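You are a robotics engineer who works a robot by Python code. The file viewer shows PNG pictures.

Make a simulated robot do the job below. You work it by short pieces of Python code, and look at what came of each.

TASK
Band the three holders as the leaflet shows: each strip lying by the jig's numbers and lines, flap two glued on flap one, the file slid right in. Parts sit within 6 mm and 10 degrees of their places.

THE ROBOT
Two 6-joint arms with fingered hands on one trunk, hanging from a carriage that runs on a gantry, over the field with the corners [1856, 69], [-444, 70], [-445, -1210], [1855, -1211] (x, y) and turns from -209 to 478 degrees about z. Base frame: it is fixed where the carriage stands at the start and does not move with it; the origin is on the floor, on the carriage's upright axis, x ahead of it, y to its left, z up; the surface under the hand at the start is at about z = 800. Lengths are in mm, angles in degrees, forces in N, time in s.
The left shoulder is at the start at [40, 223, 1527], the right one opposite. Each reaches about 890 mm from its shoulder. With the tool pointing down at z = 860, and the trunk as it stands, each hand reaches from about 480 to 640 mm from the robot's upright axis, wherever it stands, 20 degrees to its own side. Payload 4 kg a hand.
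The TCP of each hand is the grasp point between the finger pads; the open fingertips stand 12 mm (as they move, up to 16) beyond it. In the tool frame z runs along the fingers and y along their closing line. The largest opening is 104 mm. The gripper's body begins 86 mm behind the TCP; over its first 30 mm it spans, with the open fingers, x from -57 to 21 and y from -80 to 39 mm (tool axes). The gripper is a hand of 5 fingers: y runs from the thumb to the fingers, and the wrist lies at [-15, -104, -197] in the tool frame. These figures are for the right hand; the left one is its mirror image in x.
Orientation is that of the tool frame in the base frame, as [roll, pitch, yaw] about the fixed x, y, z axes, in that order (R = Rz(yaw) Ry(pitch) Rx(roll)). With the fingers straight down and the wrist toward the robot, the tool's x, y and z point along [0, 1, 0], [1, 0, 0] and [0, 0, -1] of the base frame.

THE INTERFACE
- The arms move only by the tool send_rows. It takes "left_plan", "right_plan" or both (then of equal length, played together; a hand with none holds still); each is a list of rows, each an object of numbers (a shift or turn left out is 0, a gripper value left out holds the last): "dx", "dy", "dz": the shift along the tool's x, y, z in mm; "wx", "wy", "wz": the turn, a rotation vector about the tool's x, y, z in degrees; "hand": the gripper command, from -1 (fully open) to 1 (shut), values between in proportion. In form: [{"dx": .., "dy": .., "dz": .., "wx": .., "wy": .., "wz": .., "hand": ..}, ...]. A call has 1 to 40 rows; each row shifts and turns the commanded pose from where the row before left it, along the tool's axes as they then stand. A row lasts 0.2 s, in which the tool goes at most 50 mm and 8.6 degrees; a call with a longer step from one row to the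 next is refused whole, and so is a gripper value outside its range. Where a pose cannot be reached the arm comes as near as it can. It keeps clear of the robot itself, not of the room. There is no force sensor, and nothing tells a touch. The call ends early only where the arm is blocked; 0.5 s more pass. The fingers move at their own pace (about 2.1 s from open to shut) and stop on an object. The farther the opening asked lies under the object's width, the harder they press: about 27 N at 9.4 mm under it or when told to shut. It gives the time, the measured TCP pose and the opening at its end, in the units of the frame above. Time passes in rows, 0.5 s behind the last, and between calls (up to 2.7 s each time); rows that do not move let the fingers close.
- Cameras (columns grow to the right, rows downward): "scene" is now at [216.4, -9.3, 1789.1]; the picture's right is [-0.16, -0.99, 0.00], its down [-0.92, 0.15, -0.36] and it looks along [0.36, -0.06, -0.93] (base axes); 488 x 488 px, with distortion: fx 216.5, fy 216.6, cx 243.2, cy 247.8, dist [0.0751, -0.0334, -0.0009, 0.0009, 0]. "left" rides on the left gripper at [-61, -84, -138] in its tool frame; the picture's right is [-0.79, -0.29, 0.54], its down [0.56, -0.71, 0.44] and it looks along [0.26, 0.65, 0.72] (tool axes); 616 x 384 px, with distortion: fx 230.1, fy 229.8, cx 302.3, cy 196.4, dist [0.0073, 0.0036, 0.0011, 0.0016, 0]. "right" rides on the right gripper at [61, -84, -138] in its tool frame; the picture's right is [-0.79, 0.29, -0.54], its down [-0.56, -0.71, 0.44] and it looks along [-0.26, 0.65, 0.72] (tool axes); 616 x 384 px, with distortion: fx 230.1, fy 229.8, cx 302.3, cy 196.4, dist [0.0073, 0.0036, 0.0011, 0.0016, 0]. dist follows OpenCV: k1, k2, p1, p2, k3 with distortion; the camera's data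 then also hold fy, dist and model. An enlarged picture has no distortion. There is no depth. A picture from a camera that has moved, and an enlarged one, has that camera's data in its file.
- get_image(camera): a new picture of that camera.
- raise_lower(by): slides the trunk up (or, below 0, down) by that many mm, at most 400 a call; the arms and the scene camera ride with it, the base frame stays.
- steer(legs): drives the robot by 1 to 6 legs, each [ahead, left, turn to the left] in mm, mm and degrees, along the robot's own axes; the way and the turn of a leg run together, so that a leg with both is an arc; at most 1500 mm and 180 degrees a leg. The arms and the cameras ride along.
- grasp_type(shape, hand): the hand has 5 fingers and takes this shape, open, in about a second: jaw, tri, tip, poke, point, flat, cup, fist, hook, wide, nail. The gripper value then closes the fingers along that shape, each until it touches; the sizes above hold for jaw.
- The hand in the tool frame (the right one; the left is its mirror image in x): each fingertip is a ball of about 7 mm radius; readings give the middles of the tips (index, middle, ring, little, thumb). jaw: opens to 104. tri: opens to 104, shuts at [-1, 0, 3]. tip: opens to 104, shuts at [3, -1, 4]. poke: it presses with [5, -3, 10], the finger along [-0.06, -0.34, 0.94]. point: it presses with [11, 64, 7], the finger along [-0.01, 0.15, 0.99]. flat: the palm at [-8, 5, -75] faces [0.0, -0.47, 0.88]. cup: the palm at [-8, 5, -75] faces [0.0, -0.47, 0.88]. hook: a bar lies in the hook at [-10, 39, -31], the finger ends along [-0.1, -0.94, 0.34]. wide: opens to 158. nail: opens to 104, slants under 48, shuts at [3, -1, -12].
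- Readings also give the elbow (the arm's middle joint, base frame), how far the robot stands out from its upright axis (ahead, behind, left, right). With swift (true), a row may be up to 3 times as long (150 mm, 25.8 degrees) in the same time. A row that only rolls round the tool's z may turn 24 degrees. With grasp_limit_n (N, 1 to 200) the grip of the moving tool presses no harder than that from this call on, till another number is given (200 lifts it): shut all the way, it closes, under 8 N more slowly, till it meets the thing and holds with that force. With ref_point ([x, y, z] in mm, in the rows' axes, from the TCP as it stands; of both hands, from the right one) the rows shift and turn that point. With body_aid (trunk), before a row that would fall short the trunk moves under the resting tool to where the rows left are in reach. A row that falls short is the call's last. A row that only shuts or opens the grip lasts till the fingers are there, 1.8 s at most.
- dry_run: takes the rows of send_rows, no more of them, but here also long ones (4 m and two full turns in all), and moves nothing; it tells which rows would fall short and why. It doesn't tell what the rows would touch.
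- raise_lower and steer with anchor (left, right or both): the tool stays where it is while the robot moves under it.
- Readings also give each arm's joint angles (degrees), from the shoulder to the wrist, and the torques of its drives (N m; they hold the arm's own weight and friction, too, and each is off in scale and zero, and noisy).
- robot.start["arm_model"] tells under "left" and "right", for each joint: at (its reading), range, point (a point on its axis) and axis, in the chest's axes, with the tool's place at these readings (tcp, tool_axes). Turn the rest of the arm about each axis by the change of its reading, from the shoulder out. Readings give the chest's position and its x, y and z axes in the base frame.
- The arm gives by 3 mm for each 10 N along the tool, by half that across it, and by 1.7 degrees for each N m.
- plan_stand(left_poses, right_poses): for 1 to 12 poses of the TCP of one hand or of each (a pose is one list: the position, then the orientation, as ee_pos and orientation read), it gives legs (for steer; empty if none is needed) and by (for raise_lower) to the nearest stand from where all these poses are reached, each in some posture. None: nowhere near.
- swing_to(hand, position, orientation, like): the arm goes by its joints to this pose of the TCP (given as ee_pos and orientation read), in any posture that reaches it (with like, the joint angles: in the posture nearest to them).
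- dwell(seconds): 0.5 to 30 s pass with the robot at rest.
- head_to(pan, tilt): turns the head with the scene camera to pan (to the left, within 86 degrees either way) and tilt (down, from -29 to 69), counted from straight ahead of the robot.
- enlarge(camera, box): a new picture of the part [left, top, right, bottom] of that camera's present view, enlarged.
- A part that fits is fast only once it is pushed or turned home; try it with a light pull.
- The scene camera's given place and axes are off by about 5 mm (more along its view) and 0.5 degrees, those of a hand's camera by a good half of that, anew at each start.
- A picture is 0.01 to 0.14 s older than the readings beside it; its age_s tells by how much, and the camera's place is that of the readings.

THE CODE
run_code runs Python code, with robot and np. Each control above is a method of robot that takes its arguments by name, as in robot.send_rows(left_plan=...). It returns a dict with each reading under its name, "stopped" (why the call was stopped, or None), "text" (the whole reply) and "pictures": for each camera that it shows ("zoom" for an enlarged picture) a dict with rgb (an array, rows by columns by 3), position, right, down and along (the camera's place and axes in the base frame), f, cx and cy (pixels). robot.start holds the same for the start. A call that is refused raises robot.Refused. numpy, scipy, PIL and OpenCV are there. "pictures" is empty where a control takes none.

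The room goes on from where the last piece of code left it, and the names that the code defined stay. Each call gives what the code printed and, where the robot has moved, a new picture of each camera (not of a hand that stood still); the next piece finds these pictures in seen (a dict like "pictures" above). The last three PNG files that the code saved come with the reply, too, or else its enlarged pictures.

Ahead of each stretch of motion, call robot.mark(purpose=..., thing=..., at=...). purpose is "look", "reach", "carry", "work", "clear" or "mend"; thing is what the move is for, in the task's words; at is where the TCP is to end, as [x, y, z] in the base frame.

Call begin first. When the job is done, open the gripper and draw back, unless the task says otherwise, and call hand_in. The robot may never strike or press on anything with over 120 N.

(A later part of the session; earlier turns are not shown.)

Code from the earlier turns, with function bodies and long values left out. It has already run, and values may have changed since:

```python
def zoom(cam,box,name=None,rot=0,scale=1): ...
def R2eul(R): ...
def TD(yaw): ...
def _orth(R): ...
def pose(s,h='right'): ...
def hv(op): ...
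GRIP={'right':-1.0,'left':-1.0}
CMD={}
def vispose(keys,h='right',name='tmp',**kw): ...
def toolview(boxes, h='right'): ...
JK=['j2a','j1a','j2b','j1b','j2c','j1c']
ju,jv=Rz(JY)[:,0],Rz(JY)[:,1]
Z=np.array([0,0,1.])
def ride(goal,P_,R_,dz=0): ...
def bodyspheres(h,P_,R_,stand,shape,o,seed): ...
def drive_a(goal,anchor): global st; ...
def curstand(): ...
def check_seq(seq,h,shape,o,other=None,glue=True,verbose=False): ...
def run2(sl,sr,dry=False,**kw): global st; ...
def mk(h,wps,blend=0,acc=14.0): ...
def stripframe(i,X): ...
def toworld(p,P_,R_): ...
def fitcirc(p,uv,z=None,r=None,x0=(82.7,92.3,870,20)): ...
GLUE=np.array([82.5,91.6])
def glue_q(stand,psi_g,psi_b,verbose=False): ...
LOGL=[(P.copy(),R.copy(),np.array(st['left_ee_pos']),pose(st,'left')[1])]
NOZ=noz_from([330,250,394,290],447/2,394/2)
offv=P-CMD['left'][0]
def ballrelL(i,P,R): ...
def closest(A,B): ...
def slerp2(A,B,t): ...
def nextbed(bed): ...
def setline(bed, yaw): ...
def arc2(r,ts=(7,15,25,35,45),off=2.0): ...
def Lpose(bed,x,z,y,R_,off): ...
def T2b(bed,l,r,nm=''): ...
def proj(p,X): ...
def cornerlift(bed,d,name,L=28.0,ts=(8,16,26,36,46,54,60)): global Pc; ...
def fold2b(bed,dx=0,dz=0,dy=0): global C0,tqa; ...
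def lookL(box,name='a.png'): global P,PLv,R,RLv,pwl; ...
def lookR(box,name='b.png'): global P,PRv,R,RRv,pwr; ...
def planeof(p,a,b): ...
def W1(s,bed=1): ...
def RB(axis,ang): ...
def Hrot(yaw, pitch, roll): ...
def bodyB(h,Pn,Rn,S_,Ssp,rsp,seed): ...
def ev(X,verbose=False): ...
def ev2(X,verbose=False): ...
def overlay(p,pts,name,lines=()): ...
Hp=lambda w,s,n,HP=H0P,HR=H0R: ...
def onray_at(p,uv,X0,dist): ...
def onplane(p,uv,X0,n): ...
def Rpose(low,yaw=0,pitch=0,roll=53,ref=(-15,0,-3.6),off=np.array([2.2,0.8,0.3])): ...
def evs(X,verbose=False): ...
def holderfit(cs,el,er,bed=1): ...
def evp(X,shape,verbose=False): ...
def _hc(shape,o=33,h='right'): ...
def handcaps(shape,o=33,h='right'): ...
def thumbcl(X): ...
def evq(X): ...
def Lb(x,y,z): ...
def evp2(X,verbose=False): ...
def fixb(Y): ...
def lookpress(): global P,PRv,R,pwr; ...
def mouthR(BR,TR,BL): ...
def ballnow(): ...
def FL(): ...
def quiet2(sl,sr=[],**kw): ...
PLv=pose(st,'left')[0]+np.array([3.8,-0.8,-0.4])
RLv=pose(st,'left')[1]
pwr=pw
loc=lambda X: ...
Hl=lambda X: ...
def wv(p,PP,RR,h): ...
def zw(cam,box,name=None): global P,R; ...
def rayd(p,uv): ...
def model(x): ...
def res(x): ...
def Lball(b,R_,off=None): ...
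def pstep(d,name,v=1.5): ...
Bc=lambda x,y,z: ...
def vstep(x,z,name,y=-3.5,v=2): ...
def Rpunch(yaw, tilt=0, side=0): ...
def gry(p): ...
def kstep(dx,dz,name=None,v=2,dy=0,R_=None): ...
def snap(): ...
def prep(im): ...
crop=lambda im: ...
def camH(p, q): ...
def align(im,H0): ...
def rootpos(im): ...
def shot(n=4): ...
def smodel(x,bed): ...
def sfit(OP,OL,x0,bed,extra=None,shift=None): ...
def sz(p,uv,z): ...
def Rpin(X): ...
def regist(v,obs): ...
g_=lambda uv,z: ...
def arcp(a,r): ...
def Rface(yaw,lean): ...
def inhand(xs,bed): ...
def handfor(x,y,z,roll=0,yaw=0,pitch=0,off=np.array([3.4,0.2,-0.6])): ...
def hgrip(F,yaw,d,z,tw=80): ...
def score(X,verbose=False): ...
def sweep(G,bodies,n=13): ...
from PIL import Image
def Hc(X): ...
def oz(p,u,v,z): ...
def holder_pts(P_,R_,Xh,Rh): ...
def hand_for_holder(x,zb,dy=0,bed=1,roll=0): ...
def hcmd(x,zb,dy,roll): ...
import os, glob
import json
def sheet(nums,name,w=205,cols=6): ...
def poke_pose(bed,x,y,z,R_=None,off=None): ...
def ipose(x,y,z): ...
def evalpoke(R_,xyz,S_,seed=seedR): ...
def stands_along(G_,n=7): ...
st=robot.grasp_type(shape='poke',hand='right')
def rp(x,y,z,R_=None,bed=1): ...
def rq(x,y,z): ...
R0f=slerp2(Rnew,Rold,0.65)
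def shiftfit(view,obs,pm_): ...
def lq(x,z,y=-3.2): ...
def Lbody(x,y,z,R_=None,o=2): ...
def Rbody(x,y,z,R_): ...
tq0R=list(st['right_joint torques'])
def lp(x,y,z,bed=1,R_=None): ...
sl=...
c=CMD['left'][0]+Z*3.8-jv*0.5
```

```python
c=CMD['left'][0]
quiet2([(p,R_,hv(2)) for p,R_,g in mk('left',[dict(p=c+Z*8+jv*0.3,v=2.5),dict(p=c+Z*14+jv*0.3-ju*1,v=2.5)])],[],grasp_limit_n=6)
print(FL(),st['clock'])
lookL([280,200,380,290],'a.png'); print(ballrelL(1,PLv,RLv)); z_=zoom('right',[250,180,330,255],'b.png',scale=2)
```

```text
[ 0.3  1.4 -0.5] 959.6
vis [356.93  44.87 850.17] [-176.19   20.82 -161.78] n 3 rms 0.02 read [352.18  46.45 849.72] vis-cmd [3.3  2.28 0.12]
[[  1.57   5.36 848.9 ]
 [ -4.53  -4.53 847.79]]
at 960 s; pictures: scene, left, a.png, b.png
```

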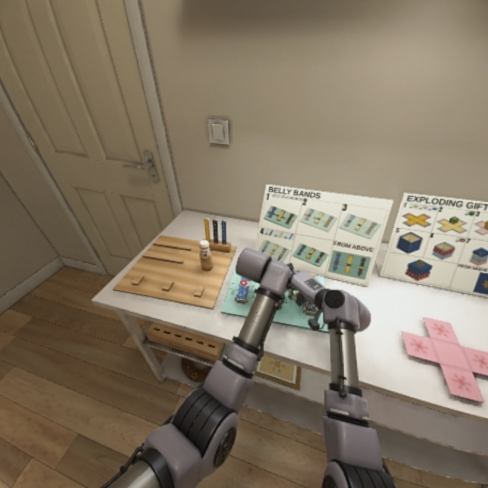

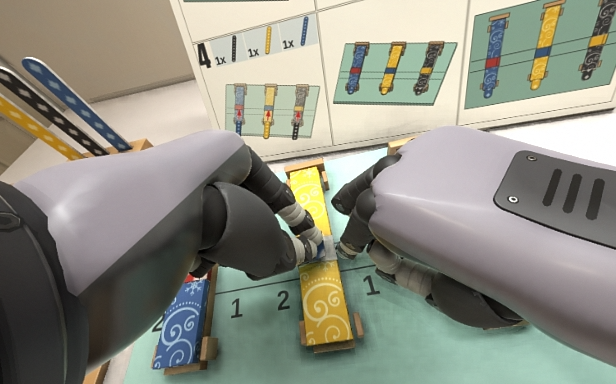

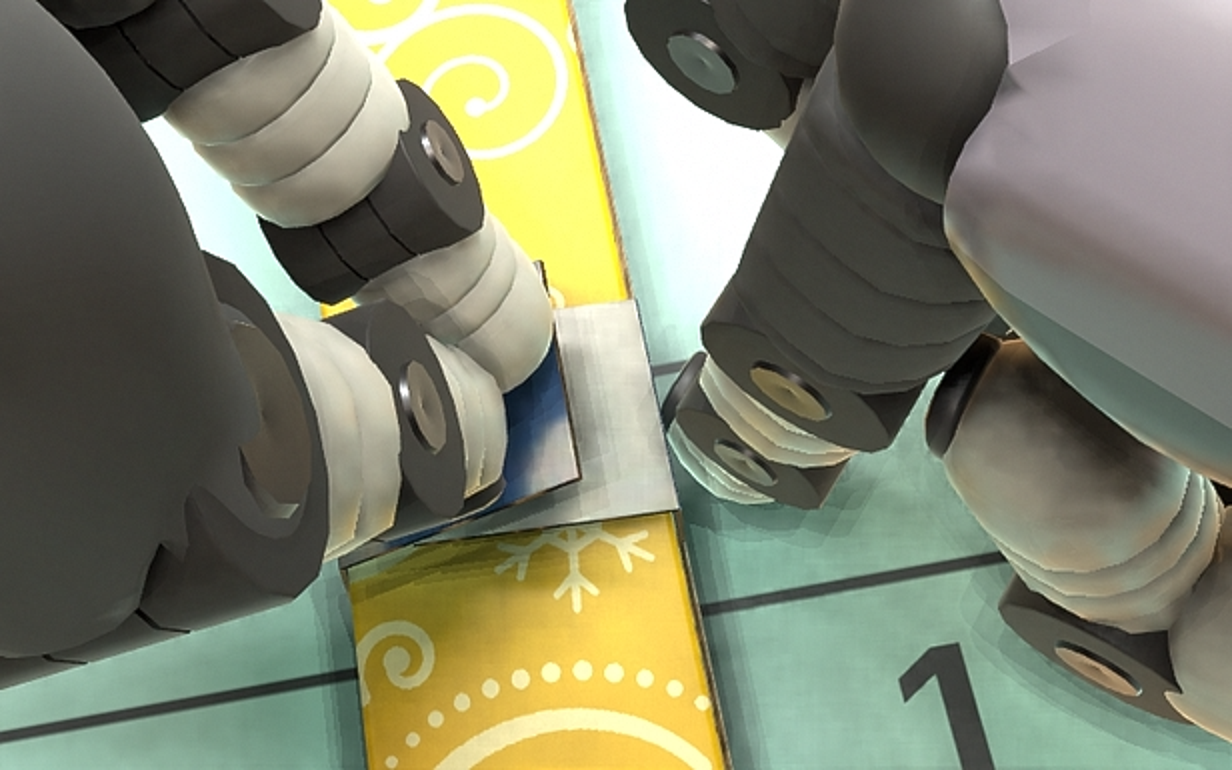

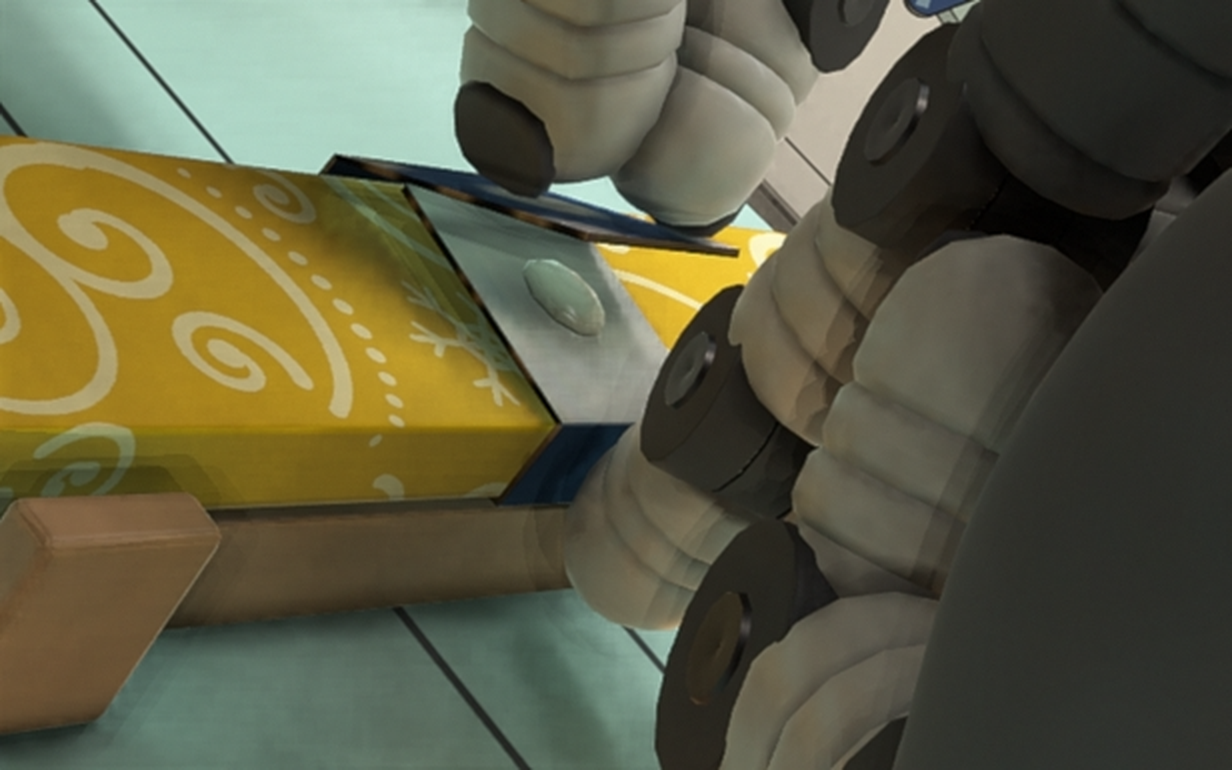

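```python
pn_=sorted(glob.glob('pics/*_left.png'),key=lambda f:int(os.path.basename(f).split('_')[0]))
sel=[f_ for f_ in pn_ if 1377<int(os.path.basename(f_).split('_')[0])<2150]
print(len(sel)); sheet(sel[30:102],'a.png',w=154,cols=8)
```

```text
88
at 960 s; pictures: a.png
```

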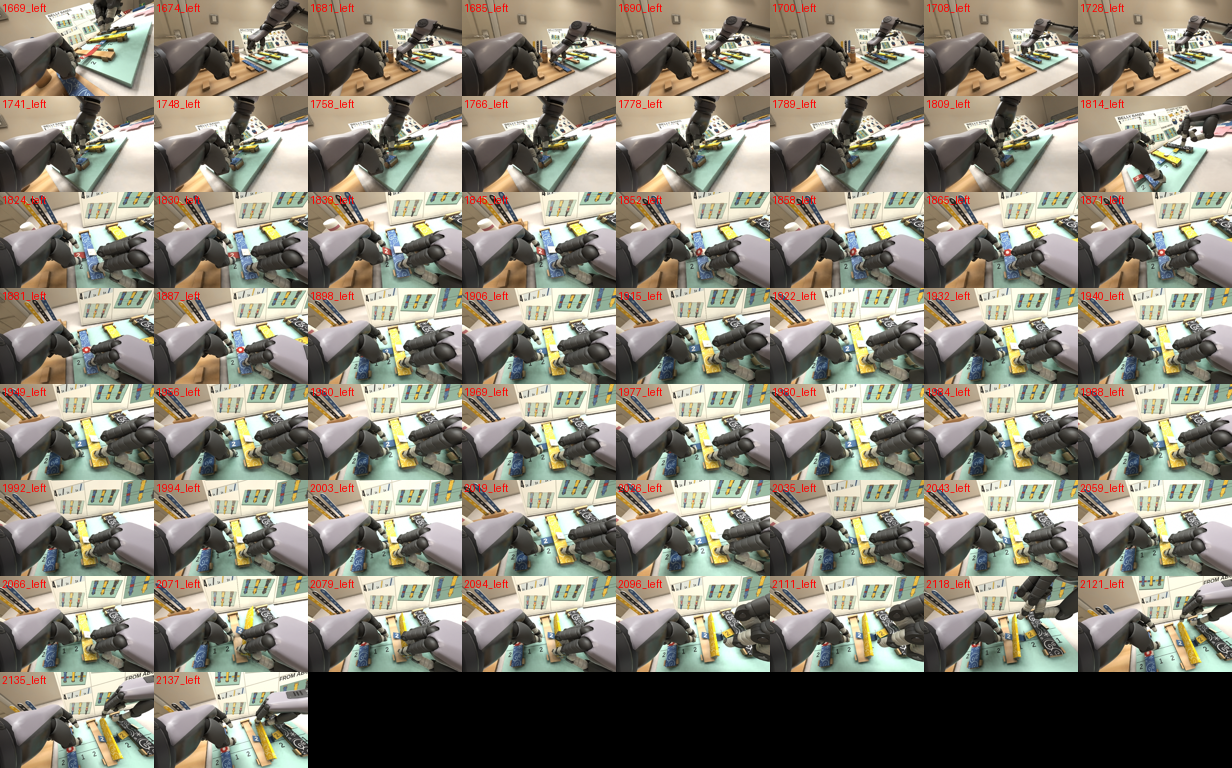

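```python
pzs=sorted(glob.glob('pics/*_zoom.png'),key=lambda f:int(os.path.basename(f).split('_')[0]))
sel=[f_ for f_ in pzs if 1839<int(os.path.basename(f_).split('_')[0])<1898]
print(len(sel)); sheet(sel,'a.png',w=205,cols=6)
```

```text
39
at 960 s; pictures: a.png
```

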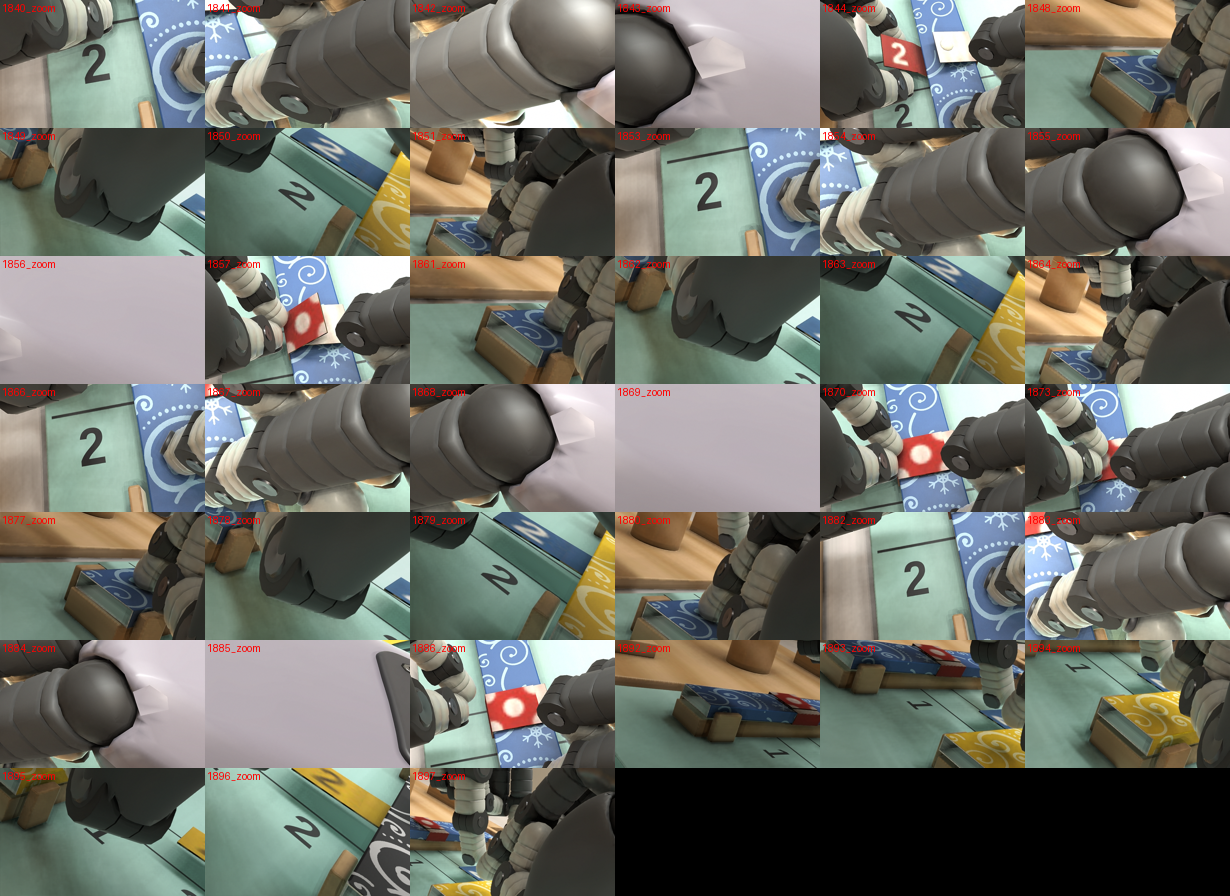

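```python
sheet(['pics/%d_zoom.png'%k for k in (1857,1870,1873,1886)],'a.png',w=616,cols=2)
sel=[f_ for f_ in pzs if 1252<int(os.path.basename(f_).split('_')[0])<1280]
print(sel); sheet(sel,'b.png',w=410,cols=3)
```

```text
['pics/1255_zoom.png', 'pics/1258_zoom.png', 'pics/1259_zoom.png', 'pics/1260_zoom.png', 'pics/1261_zoom.png', 'pics/1262_zoom.png', 'pics/1263_zoom.png', 'pics/1268_zoom.png', 'pics/1269_zoom.png', 'pics/1270_zoom.png', 'pics/1271_zoom.png', 'pics/1272_zoom.png', 'pics/1273_zoom.png', 'pics/1277_zoom.png', 'pics/1278_zoom.png', 'pics/1279_zoom.png']
at 960 s; pictures: a.png, b.png
```

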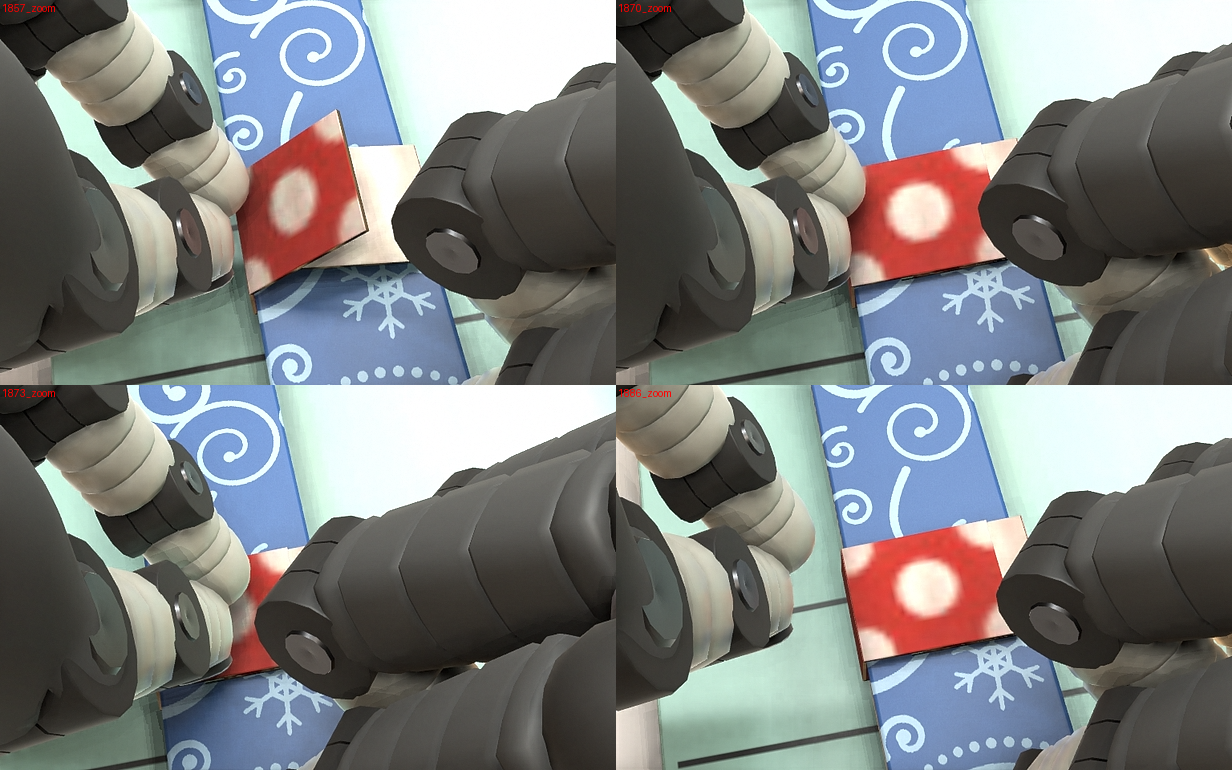

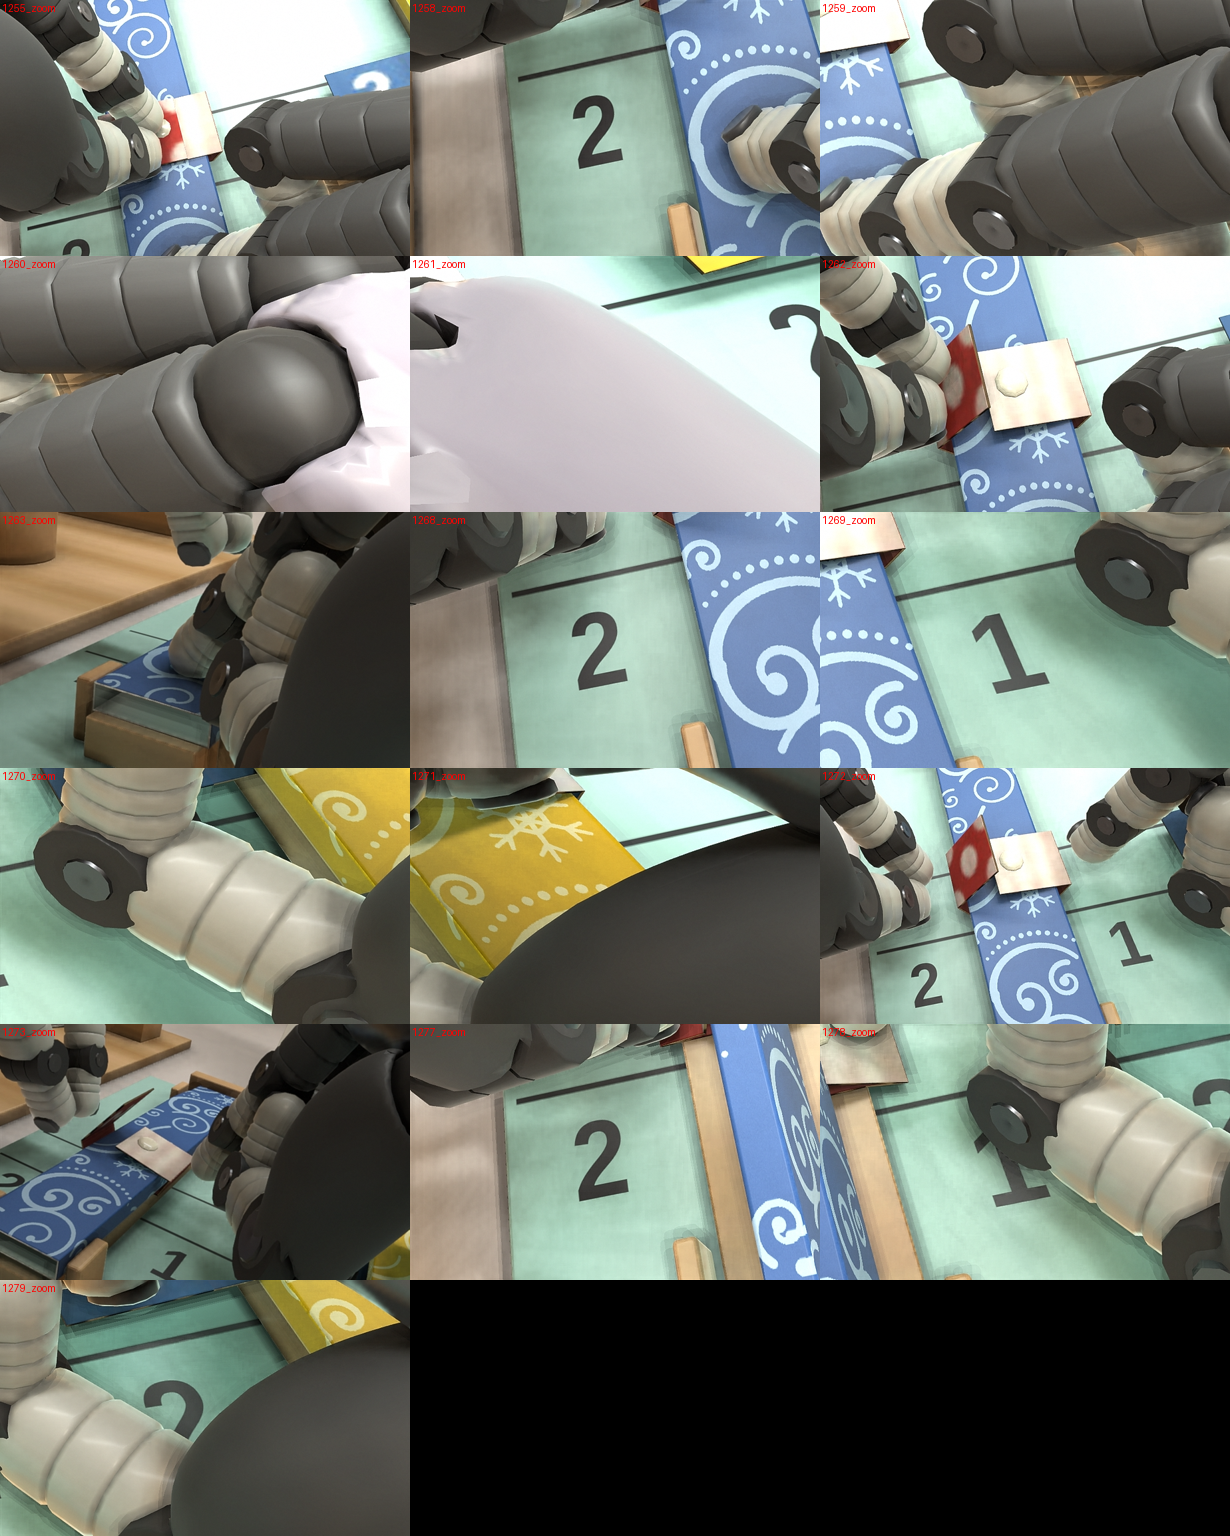

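```python
def crop_(k,box,sz=(410,410)): return Image.open('pics/%d_zoom.png'%k).convert('RGB').crop(box).resize(sz,Image.LANCZOS)
S_=Image.new('RGB',(1230,820))
S_.paste(crop_(1870,(230,130,390,290)),(0,0)); S_.paste(crop_(1886,(220,120,380,280)),(410,0)); S_.paste(crop_(1844,(340,70,500,230)),(820,0))
S_.paste(crop_(1262,(230,110,390,270)),(0,410)); S_.paste(crop_(1255,(180,120,340,280)),(410,410))
k=[f_ for f_ in pzs if int(os.path.basename(f_).split('_')[0])>3000]
print(k[-60:])
S_.save('a.png')
```

```text
['pics/3421_zoom.png', 'pics/3425_zoom.png', 'pics/3426_zoom.png', 'pics/3427_zoom.png', 'pics/3428_zoom.png', 'pics/3429_zoom.png', 'pics/3431_zoom.png', 'pics/3432_zoom.png', 'pics/3433_zoom.png', 'pics/3434_zoom.png', 'pics/3435_zoom.png', 'pics/3436_zoom.png', 'pics/3440_zoom.png', 'pics/3441_zoom.png', 'pics/3442_zoom.png', 'pics/3443_zoom.png', 'pics/3444_zoom.png', 'pics/3445_zoom.png', 'pics/3446_zoom.png', 'pics/3448_zoom.png', 'pics/3449_zoom.png', 'pics/3450_zoom.png', 'pics/3451_zoom.png', 'pics/3452_zoom.png', 'pics/3453_zoom.png', 'pics/3457_zoom.png', 'pics/3458_zoom.png', 'pics/3459_zoom.png', 'pics/3460_zoom.png', 'pics/3461_zoom.png', 'pics/3462_zoom.png', 'pics/3463_zoom.png', 'pics/3465_zoom.png', 'pics/3466_zoom.png', 'pics/3467_zoom.png', 'pics/3468_zoom.png', 'pics/3469_zoom.png', 'pics/3470_zoom.png', 'pics/3474_zoom.png', 'pics/3475_zoom.png', 'pics/3476_zoom.png', 'pics/3477_zoom.png', 'pics/3478_zoom.png', 'pics/3479_zoom.png', 'pics/3480_zoom.png', 'pics/3482_zoom.png', 'pics/3483_zoom.png', 'pics/3484_zoom.png', 'pics/3485_zoom.png', 'pics/3486_zoom.png', 'pics/3487_zoom.png', 'pics/3490_zoom.png', 'pics/3494_zoom.png', 'pics/3495_zoom.png', 'pics/3496_zoom.png', 'pics/3497_zoom.png', 'pics/3498_zoom.png', 'pics/3499_zoom.png', 'pics/3500_zoom.png',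 'pics/3501_zoom.png']
at 960 s; pictures: a.png
```

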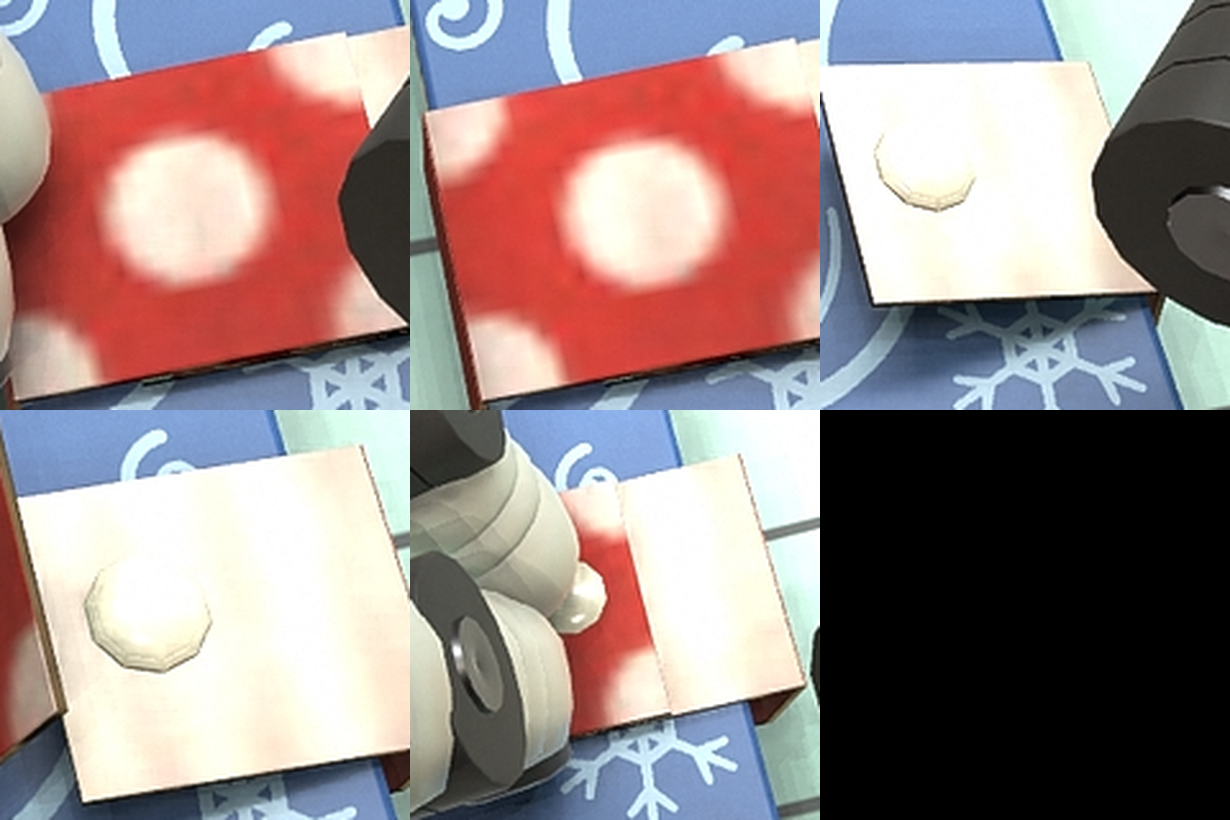

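```python
c=CMD['left'][0]
zs=[2,4,5.5]+list(np.arange(5.8,9.9,0.25))+[10]*6
quiet2([(c-Z*dz-jv*0.3+ju*min(dz,5)*0.1,R0f,hv(2)) for dz in zs],[],grasp_limit_n=6)
print(FL(),np.array(st['left_ee_pos'])-CMD['left'][0],st['clock'])
z_=zoom('right',[250,180,330,255],'b.png',scale=2)
```

```text
[-0.4  1.9 -5.9] [-2.15  1.17  3.35] 965.0
at 965 s; pictures: scene, left, b.png
```

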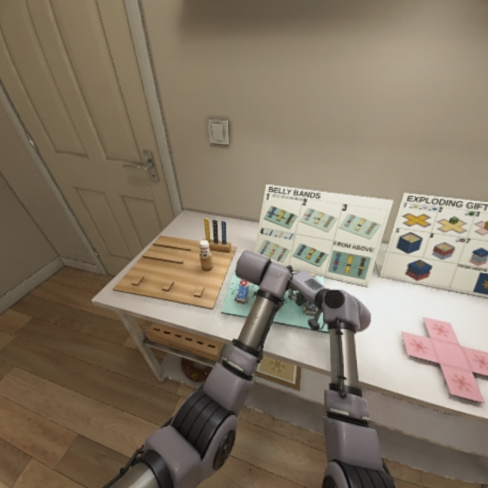

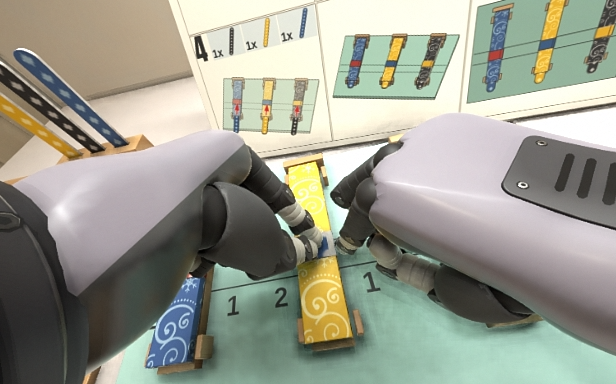

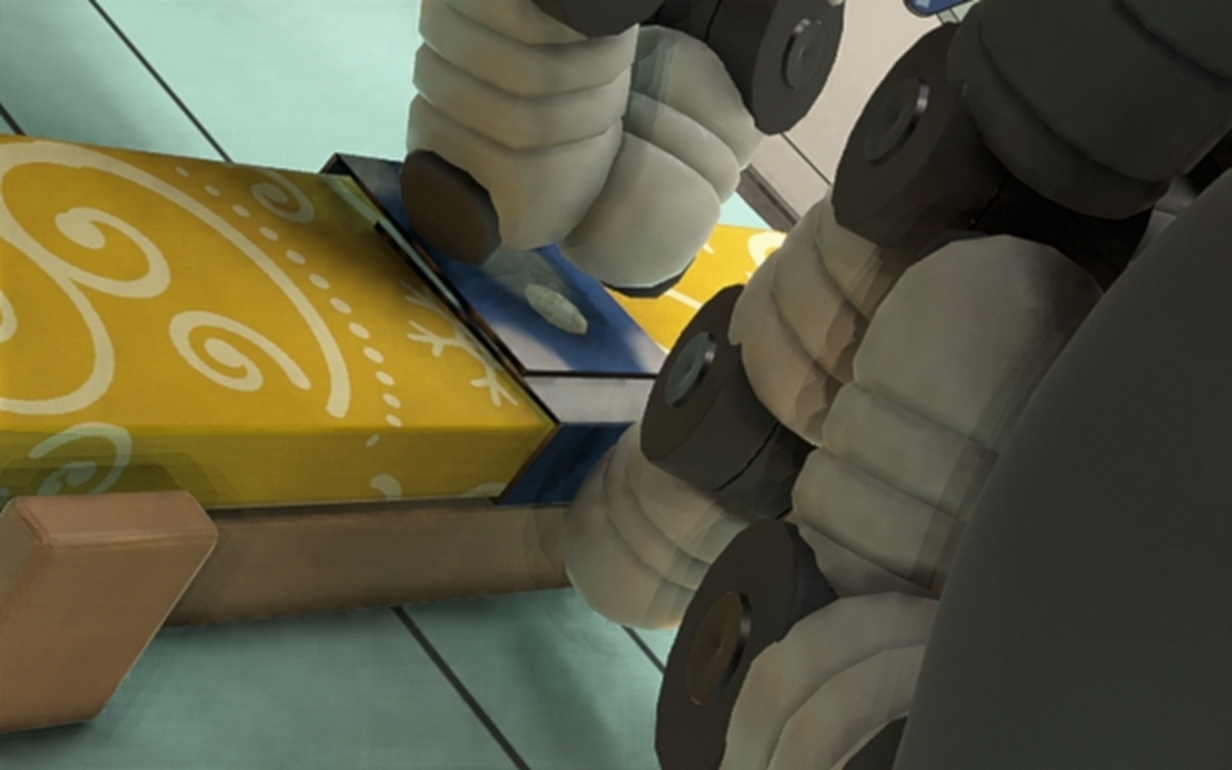

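```python
print(GLUE,NOZ,offv)
for l in LOGL: print(l[0].round(1),R2eul(l[1]).round(1),l[2])
for k in (1160,1164,1167,1171,1175,1232):
    d=json.load(open('pics/%d_left.json'%k)); Rc=np.array([d['right'],d['down'],d['along']]).T
    Rt_=np.array([[-0.79,-0.29,0.54],[0.56,-0.71,0.44],[0.26,0.65,0.72]]).T
    Rw_=Rc@np.linalg.inv(Rt_); print(k,(np.array(d['position'])-Rw_@np.array([-61,-84,-138])).round(1),R2eul(_orth(Rw_)).round(1))
```

```text
[82.5 91.6] [ 1.55 -1.22 89.6 ] [ 4.48 -0.59 -1.2 ]
[250.4  -9.5 890.2] [138.1  33.5 150.8] [245.6 -10.5 891.1]
[253.9  36.8 936.9] [-179.7   -0.2 -176.8] [250.9  36.6 937.6]
[363.2  46.9 936.3] [-179.9    0.1  172.1] [360.4  45.6 936.8]
[474.4  56.2 934.4] [-180.     0.1  160.3] [471.2  56.3 934.8]
[209.7  30.2 843.3] [-178.    18.6 -163.2] [203.9  30.1 844.4]
1160 [ 79.1  91.4 962.5] [-179.9   -0.1 -171.9]
1164 [ 85.5  96.2 905.2] [ 180.    -0.1 -172. ]
1167 [ 82.   92.8 905.4] [ 180.    0. -172.]
1171 [ 80.1  90.6 988.2] [ 180.    -0.1 -172. ]
1175 [251.7  37.1 938. ] [-179.7   -0.2 -176.9]
1232 [ 81.3  92.7 982.9] [-179.9   -0.2  169.9]
at 965 s; pictures: none, as the robot has not moved
```

```python
SS=curstand(); print(SS)
for pg in (20,14,8,0,-8,-16):
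    print(pg,glue_q(SS,pg,(3,pg-10,pg-20)).round())
print(glue_q(np.array([416,-695,78,1112.]),8,(3,-8,-20),True).round())
for S_ in [(397,-685,82,1112),(405,-690,80,1112),(397,-680,80,1112),(420,-680,82,1112)]: print(S_,glue_q(np.array(S_,float),8,(3,-8,-20)).round())
```

```text
[ 397.1 -685.1   86.9 1112.7]
20 [  1.  -2.  18.  16. -50. -50. -66. -66.]
14 [  2.  -1.  18.  16.  -1.  -1. -64. -64.]
8 [  3.  -0.  18.  16.   1.   1. -62. -62.]
0 [  2.  -1.  18.  16.   4.   4. -58. -58.]
-8 [  0.  -3.  18.  16.   7.   7. -54. -54.]
-16 [ -3.  -8.  18.  16.  10.  10. -50. -18.]
[[ 60.  20.  58.   7. -82.   7.  14.]
 [ 70.  20.  55.   5. -89.   5.  11.]
 [ 53.   1.  79.  -8. -96.  11.  12.]
 [ 56.   1.  79.  -8. -98.  10.  10.]
 [ 58.  -9.  69. -11. -90.   6.  18.]
 [ 60.  -9.  69. -11. -93.   6.  15.]
 [ 66. -16.  52. -10. -81.   3.   8.]
 [ 68. -16.  51.  -9. -83.   3.   7.]]
[14. 11. 12. 10. 18. 15.  8.  7.]
(397, -685, 82, 1112) [12. 10. 14. 12. 12. 12. -0. -0.]
(405, -690, 80, 1112) [13. 11. 13. 11. 19. 17.  4.  3.]
(397, -680, 80, 1112) [18. 16. 12.  9. 16. 16.  2.  3.]
(420, -680, 82, 1112) [13. 11. 12. 10. 16. 16.  2.  3.]
at 965 s; pictures: none, as the robot has not moved
```

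```python
SG=np.array([414,-692,78.5,1112.]); print(glue_q(SG,8,(3,-8,-20)).round())
Pg_=np.array([80.3,92.3,905.4])
c=CMD['left'][0]; cr=CMD['right'][0]
robot.mark(purpose='mend',thing='glue',at=[82,92,906])
sl=mk('left',[dict(p=c+Z*12-ju*2,v=6,b=4),dict(p=c+Z*26-ju*22,v=14,b=12),dict(p=[215,55,945],R=slerp2(R0f,TD(8),0.7),v=42,b=50),dict(p=Pg_+[0,-4,54],R=TD(8),v=36)],blend=10)
sr=mk('right',[dict(p=cr+ju*9,v=3,b=4),dict(p=cr+ju*16+Z*30-jv*8,v=10,b=12),dict(p=cr+ju*30+Z*70-jv*45,v=16)],blend=6)
sr=[(cr,CMD['right'][1],1.0)]*3+sr
o=check_seq(sl,'left','tip',2,verbose=False); o=check_seq(sr,'right','poke',0); print(len(sl),len(sr))
Ar=bodyspheres('right',sr[-1][0],sr[-1][1],curstand(),'poke',0,st['right_joint angles']); print(sweep(SG[:3],[Ar]),ride(SG[:3],sr[-1][0],sr[-1][1])[0])
run2(sl,sr,dry=True)
```

```text
[14. 12. 12.  9. 18. 15.  8.  7.]
min qual 3 obst 3 other 999
min qual 8 obst -8 other 999
13 14
[[62 62 58 56 55 54 55 55 55 55 57 59 63]] [536.26  -9.2  897.95]
every row is in reach
at 965 s; pictures: scene
```

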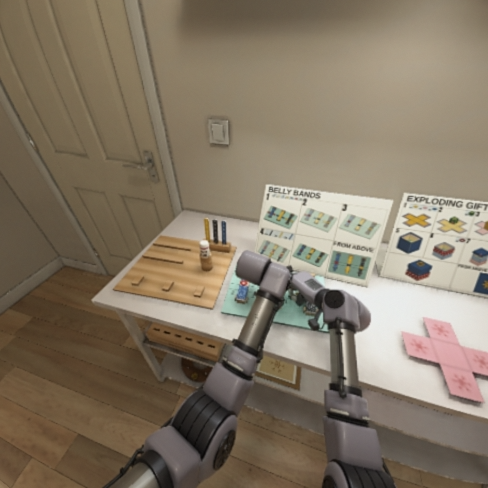

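```python
sr=mk('right',[dict(p=cr+ju*9,v=3,b=4),dict(p=cr+ju*16+Z*32-jv*10,v=10,b=12),dict(p=cr+ju*95+Z*80-jv*75,v=26)],blend=6)
sr=[(cr,CMD['right'][1],1.0)]*2+sr
o=check_seq(sr,'right','poke',0)
Pr2,Rr2=ride(SG[:3],sr[-1][0],sr[-1][1])
print(closest(bodyspheres('left',np.array([474,60,935.]),TD(-20),SG,'tri',26,[66,-16,0,52,-10,-81,3]),bodyspheres('right',Pr2,Rr2,SG,'poke',0,st['right_joint angles'])))
run2(sl,sr,grasp_limit_n=30)
st=robot.grasp_type(shape='tri',hand='left'); GRIP['left']=-1
drive_a(SG[:3],'left')
print(CMD['left'][0],R2eul(CMD['left'][1]),curstand(),st['clock'])
```

```text
min qual 10 obst -8 other 999
(np.float64(100.2), array([ 246., -107., 1083.]), np.float64(26.0), array([ 346., -127.,  990.]), np.float64(12.0))
left [80.4, 89.0, 960.5] meas-cmd [0.1 0.7 1.1] open 0.0 tq [24.42, 1.09, -0.06, 7.4, -0.81, 0.69, 0.0]
right [486.2, -17.3, 909.5] meas-cmd [-1.9  0.2  1.6] open 0.0 tq [16.93, -2.18, 0.26, 5.01, 0.18, 0.64, 0.18]
base [ 412.6 -689.6   78.6] None [594.8, -43.2, 910.5] [41.0, -6.3, 0.0, 90.3, 44.1, -79.7, -34.1]
[ 76.2  87.6 961.4] [ 179.9    0.  -171.7] [ 410.5 -690.6   78.6 1112.5] 972.0
at 972 s; pictures: scene, right, left
```

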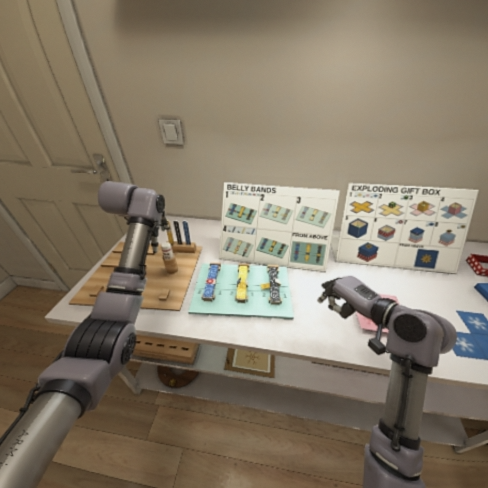

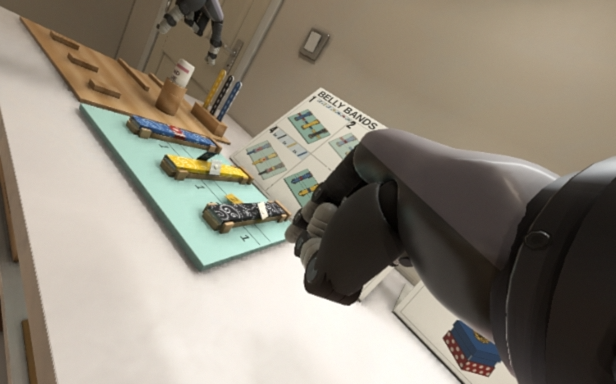

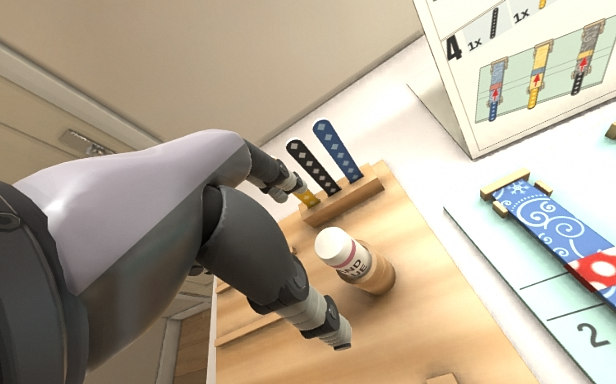

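```python
pg=zoom('left',[300,215,400,300],'a.png',scale=2)
print((proj(pg,np.array([[82.5,91.6,929]]))*2).round())
lookR([175,135,295,235],'b.png')
```

```text
[[463. 303.]]
vis [596.61 -41.95 908.92] [ 147.67   -4.02 -138.67] n 3 rms 0.05 read [594.4  -42.68 908.97] vis-cmd [ 1.81  1.25 -1.58]
at 972 s; pictures: a.png, b.png
```

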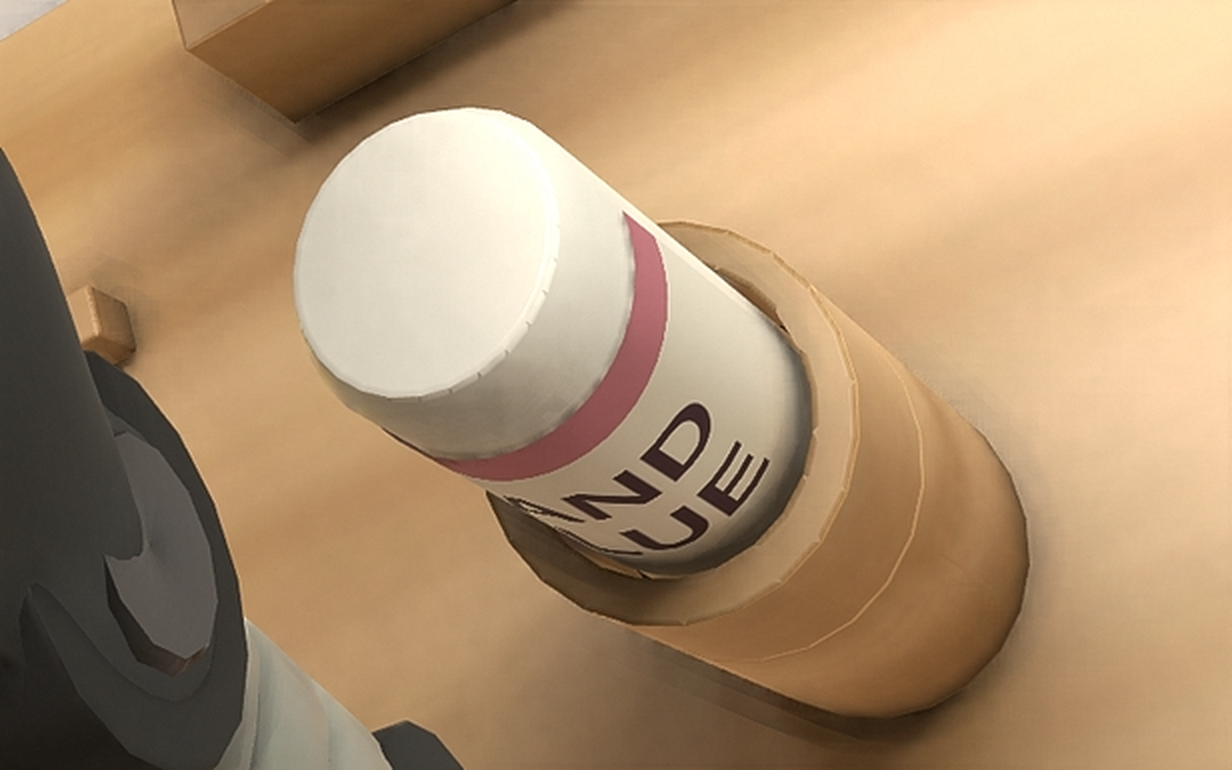

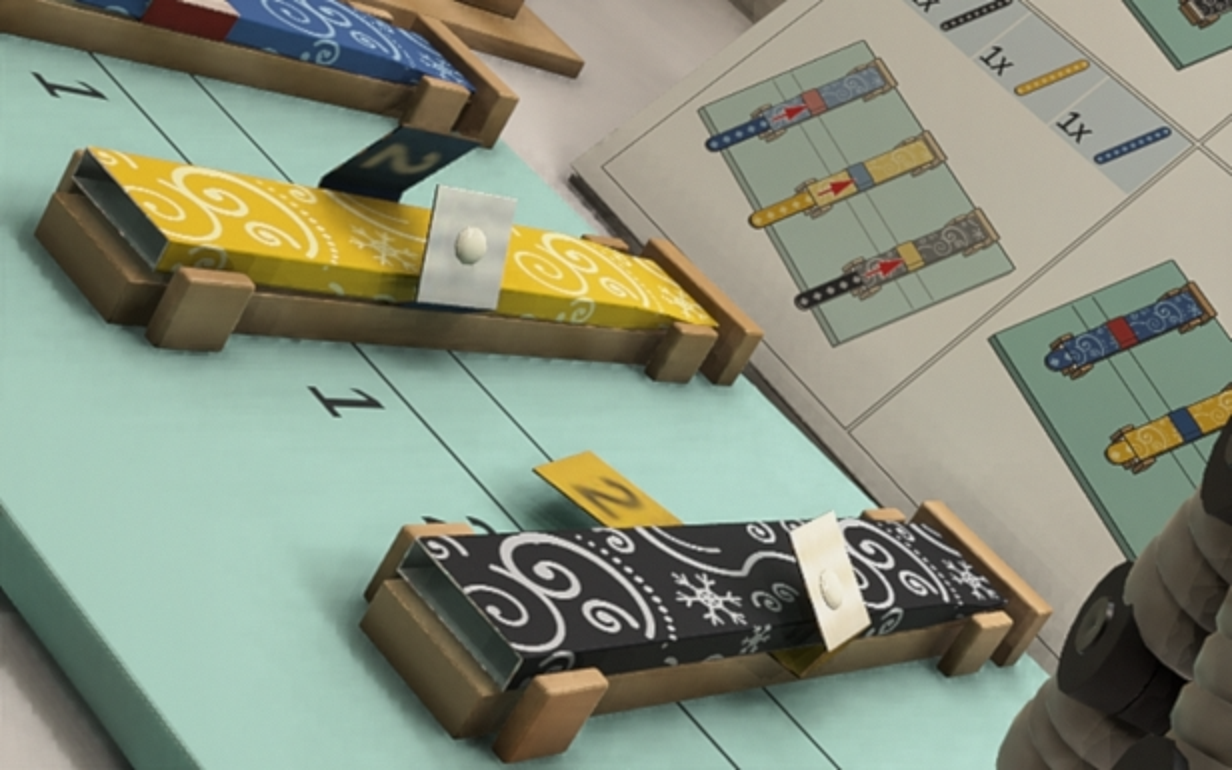

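```python
uv=[(294,275),(315,180),(380,128),(470,108),(540,160),(557,250),(510,350),(400,397),(330,360)]
print(fitcirc(pg,[(u/2,v/2) for u,v in uv],r=14.2,x0=(82,92,929,14.2)),fitcirc(pg,[(u/2,v/2) for u,v in uv],z=929,x0=(82,92,929,14.2)))
print(fitcirc(pg,[(u/2,v/2) for u,v in [(490,495),(560,592),(680,624),(790,575),(857,400),(815,290),(720,228)]],z=870))
flat=lambda b:(lambda p:[(stripframe(b,p[k])[2]-822.4)*2 for k in ('Af','Ar','A1f','A1r')])
x1,p1=sfit([(pwr,uv,k) for uv,k in [((436,186),'Tf'),((517,199),'Tr'),((417,302),'Bf'),((497,310),'Br'),((401,127),'Ef'),((476,139),'Er'),((319,186),'B1f')]],[],[-1.6,-1,822.4,0,0,0,60,70,70,40],1,extra=lambda p:flat(1)(p)+[(stripframe(1,p['Af'])[0]-13.8)*0.5])
x2,p2=sfit([(pwr,uv,k) for uv,k in [((790,529),'Tf'),((834,513),'Tr'),((829,651),'Bf'),((871,625),'Br'),((800,675),'Af'),((533,470),'Ef'),((588,451),'Er')]],[],[3,12,822.4,16,0,0,80,60,0,0],2,extra=flat(2))
print(st['left_fingertips'])
```

```text
(array([ 78.5, 100.2, 925.3,  14.2]), array([-0.06,  0.5 , -0.52,  0.14,  0.07, -0.07, -0.02,  0.16, -0.23])) (array([ 80. ,  98.4, 929. ,  13.9]), array([-0.05,  0.49, -0.51,  0.14,  0.08, -0.07, -0.01,  0.16, -0.22]))
(array([ 79.4,  96.7, 870. ,  22.6]), array([-0.06,  0.06,  0.01,  0.01, -0.09,  0.07,  0.  ]))
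[ -1.3  -0.3 822.4   2.1   0.4   0.2  41.7  71.6  88.8  29.3   0.    0.    0. ] rms 0.21
{'Af': [14.6, -10.2, 822.3], 'Ar': [13.8, 10.7, 822.5], 'Bf': [21.1, -10.1, 828.2], 'Br': [20.4, 10.9, 828.4], 'Tf': [11.6, -10.6, 850.2], 'Tr': [10.8, 10.4, 850.4], 'A1f': [-16.4, -11.4, 822.3], 'A1r': [-17.2, 9.6, 822.4], 'B1f': [-16.6, -11.4, 831.1], 'B1r': [-17.4, 9.5, 831.2], 'Ef': [-4.3, -11.2, 854.3], 'Er': [-5.1, 9.8, 854.4]}
[  3.2  13.2 822.4  16.2  -0.4  -0.   73.2  70.1  -0.4  -0.    0.    0.    0. ] rms 0.19
{'Af': [21.0, 7.4, 822.5], 'Ar': [15.2, 27.6, 822.3], 'Bf': [23.5, 8.2, 830.9], 'Br': [17.6, 28.3, 830.8], 'Tf': [5.0, 2.9, 845.2], 'Tr': [-0.9, 23.0, 845.1], 'A1f': [-8.7, -1.2, 822.5], 'A1r': [-14.6, 18.9, 822.3], 'B1f': [-17.2, -3.7, 822.4], 'B1r': [-23.0, 16.5, 822.3], 'Ef': [-42.4, -11.0, 822.2], 'Er': [-48.3, 9.1, 822.1]}
[[-10.5, 53.8, 3.7], [10.2, 58.6, 4.5], [25.5, -6.7, -55.2], [41.8, -9.8, -61.6], [0.4, -59.7, 2.1]]
at 972 s; pictures: none, as the robot has not moved
```

```python
tl=toolview([[300,215,400,300]],'left'); P,R=pose(st,'left'); pg2=toworld(tl[0],P,R)
print(fitcirc(pg2,[(u/2,v/2) for u,v in uv],z=929,x0=(82,92,929,14.2)),fitcirc(pg2,[(u/2,v/2) for u,v in uv],r=14.0,x0=(82,92,929,14.)))
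print(fitcirc(pg2,[(u/2,v/2) for u,v in [(490,495),(560,592),(680,624),(790,575),(857,400),(815,290),(720,228)]],z=870))
print(P,pg2['position'],pg['position'])
P_,R_=vispose(JK,'left'); print(P_-P)
```

```text
(array([ 79.6,  97.1, 929. ,  14. ]), array([-0.06,  0.51, -0.5 ,  0.13,  0.07, -0.06,  0.  ,  0.16, -0.24])) (array([ 79.5,  97.3, 928.7,  14. ]), array([-0.06,  0.5 , -0.51,  0.12,  0.06, -0.07, -0.01,  0.15, -0.24]))
(array([ 79. ,  95.5, 870. ,  22.7]), array([-0.05,  0.05,  0.  ,  0.02, -0.09,  0.06,  0.01]))
[ 76.2  87.6 961.4] [ 147.5    12.14 1099.15] [ 147.2   14.1 1098.6]
vis [ 79.51  88.21 961.48] [ 179.98    0.06 -171.62] n 1 rms 0.00 read [ 74.69  88.38 960.59] vis-cmd [3.31 0.61 0.08]
[3.31 0.61 0.08]
at 972 s; pictures: 3521_zoom.png, 3523_zoom.png
```

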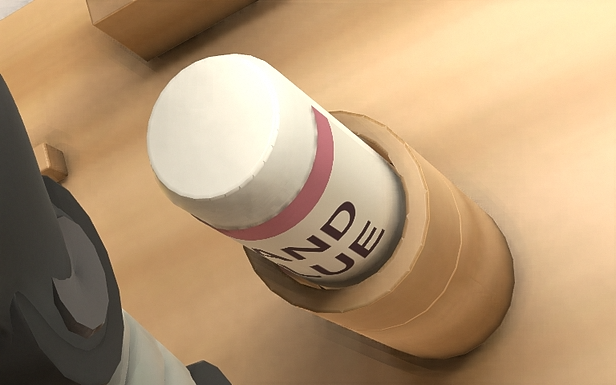

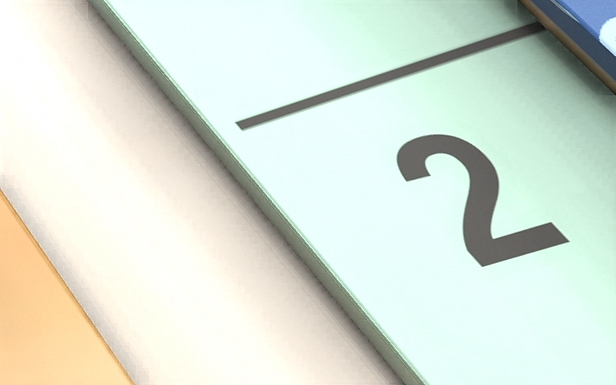

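```python
Pg_=np.array([80.7,97.7,905.2])
robot.mark(purpose='mend',thing='glue',at=Pg_.tolist())
sl=[(p,R_,hv(44)) for p,R_,g in mk('left',[dict(p=Pg_+Z*32,R=TD(8),v=10,b=8),dict(p=Pg_,v=9)],blend=8)]
quiet2(sl,[],grasp_limit_n=30)
print(st['left_ee_pos'],st['left_opening'],st['left_fingertips'])
tl=toolview([[255,190,385,300]],'left'); Image.fromarray(tl[0]['rgb']).resize((1232,770)).save('a.png')
```

```text
[81.8, 96.6, 904.5] 43.3 [[-7.9, 27.7, 3.5], [10.1, 28.2, 3.8], [25.5, -6.7, -55.2], [41.8, -9.8, -61.6], [0.7, -28.9, 2.5]]
at 974 s; pictures: scene, left, a.png
```

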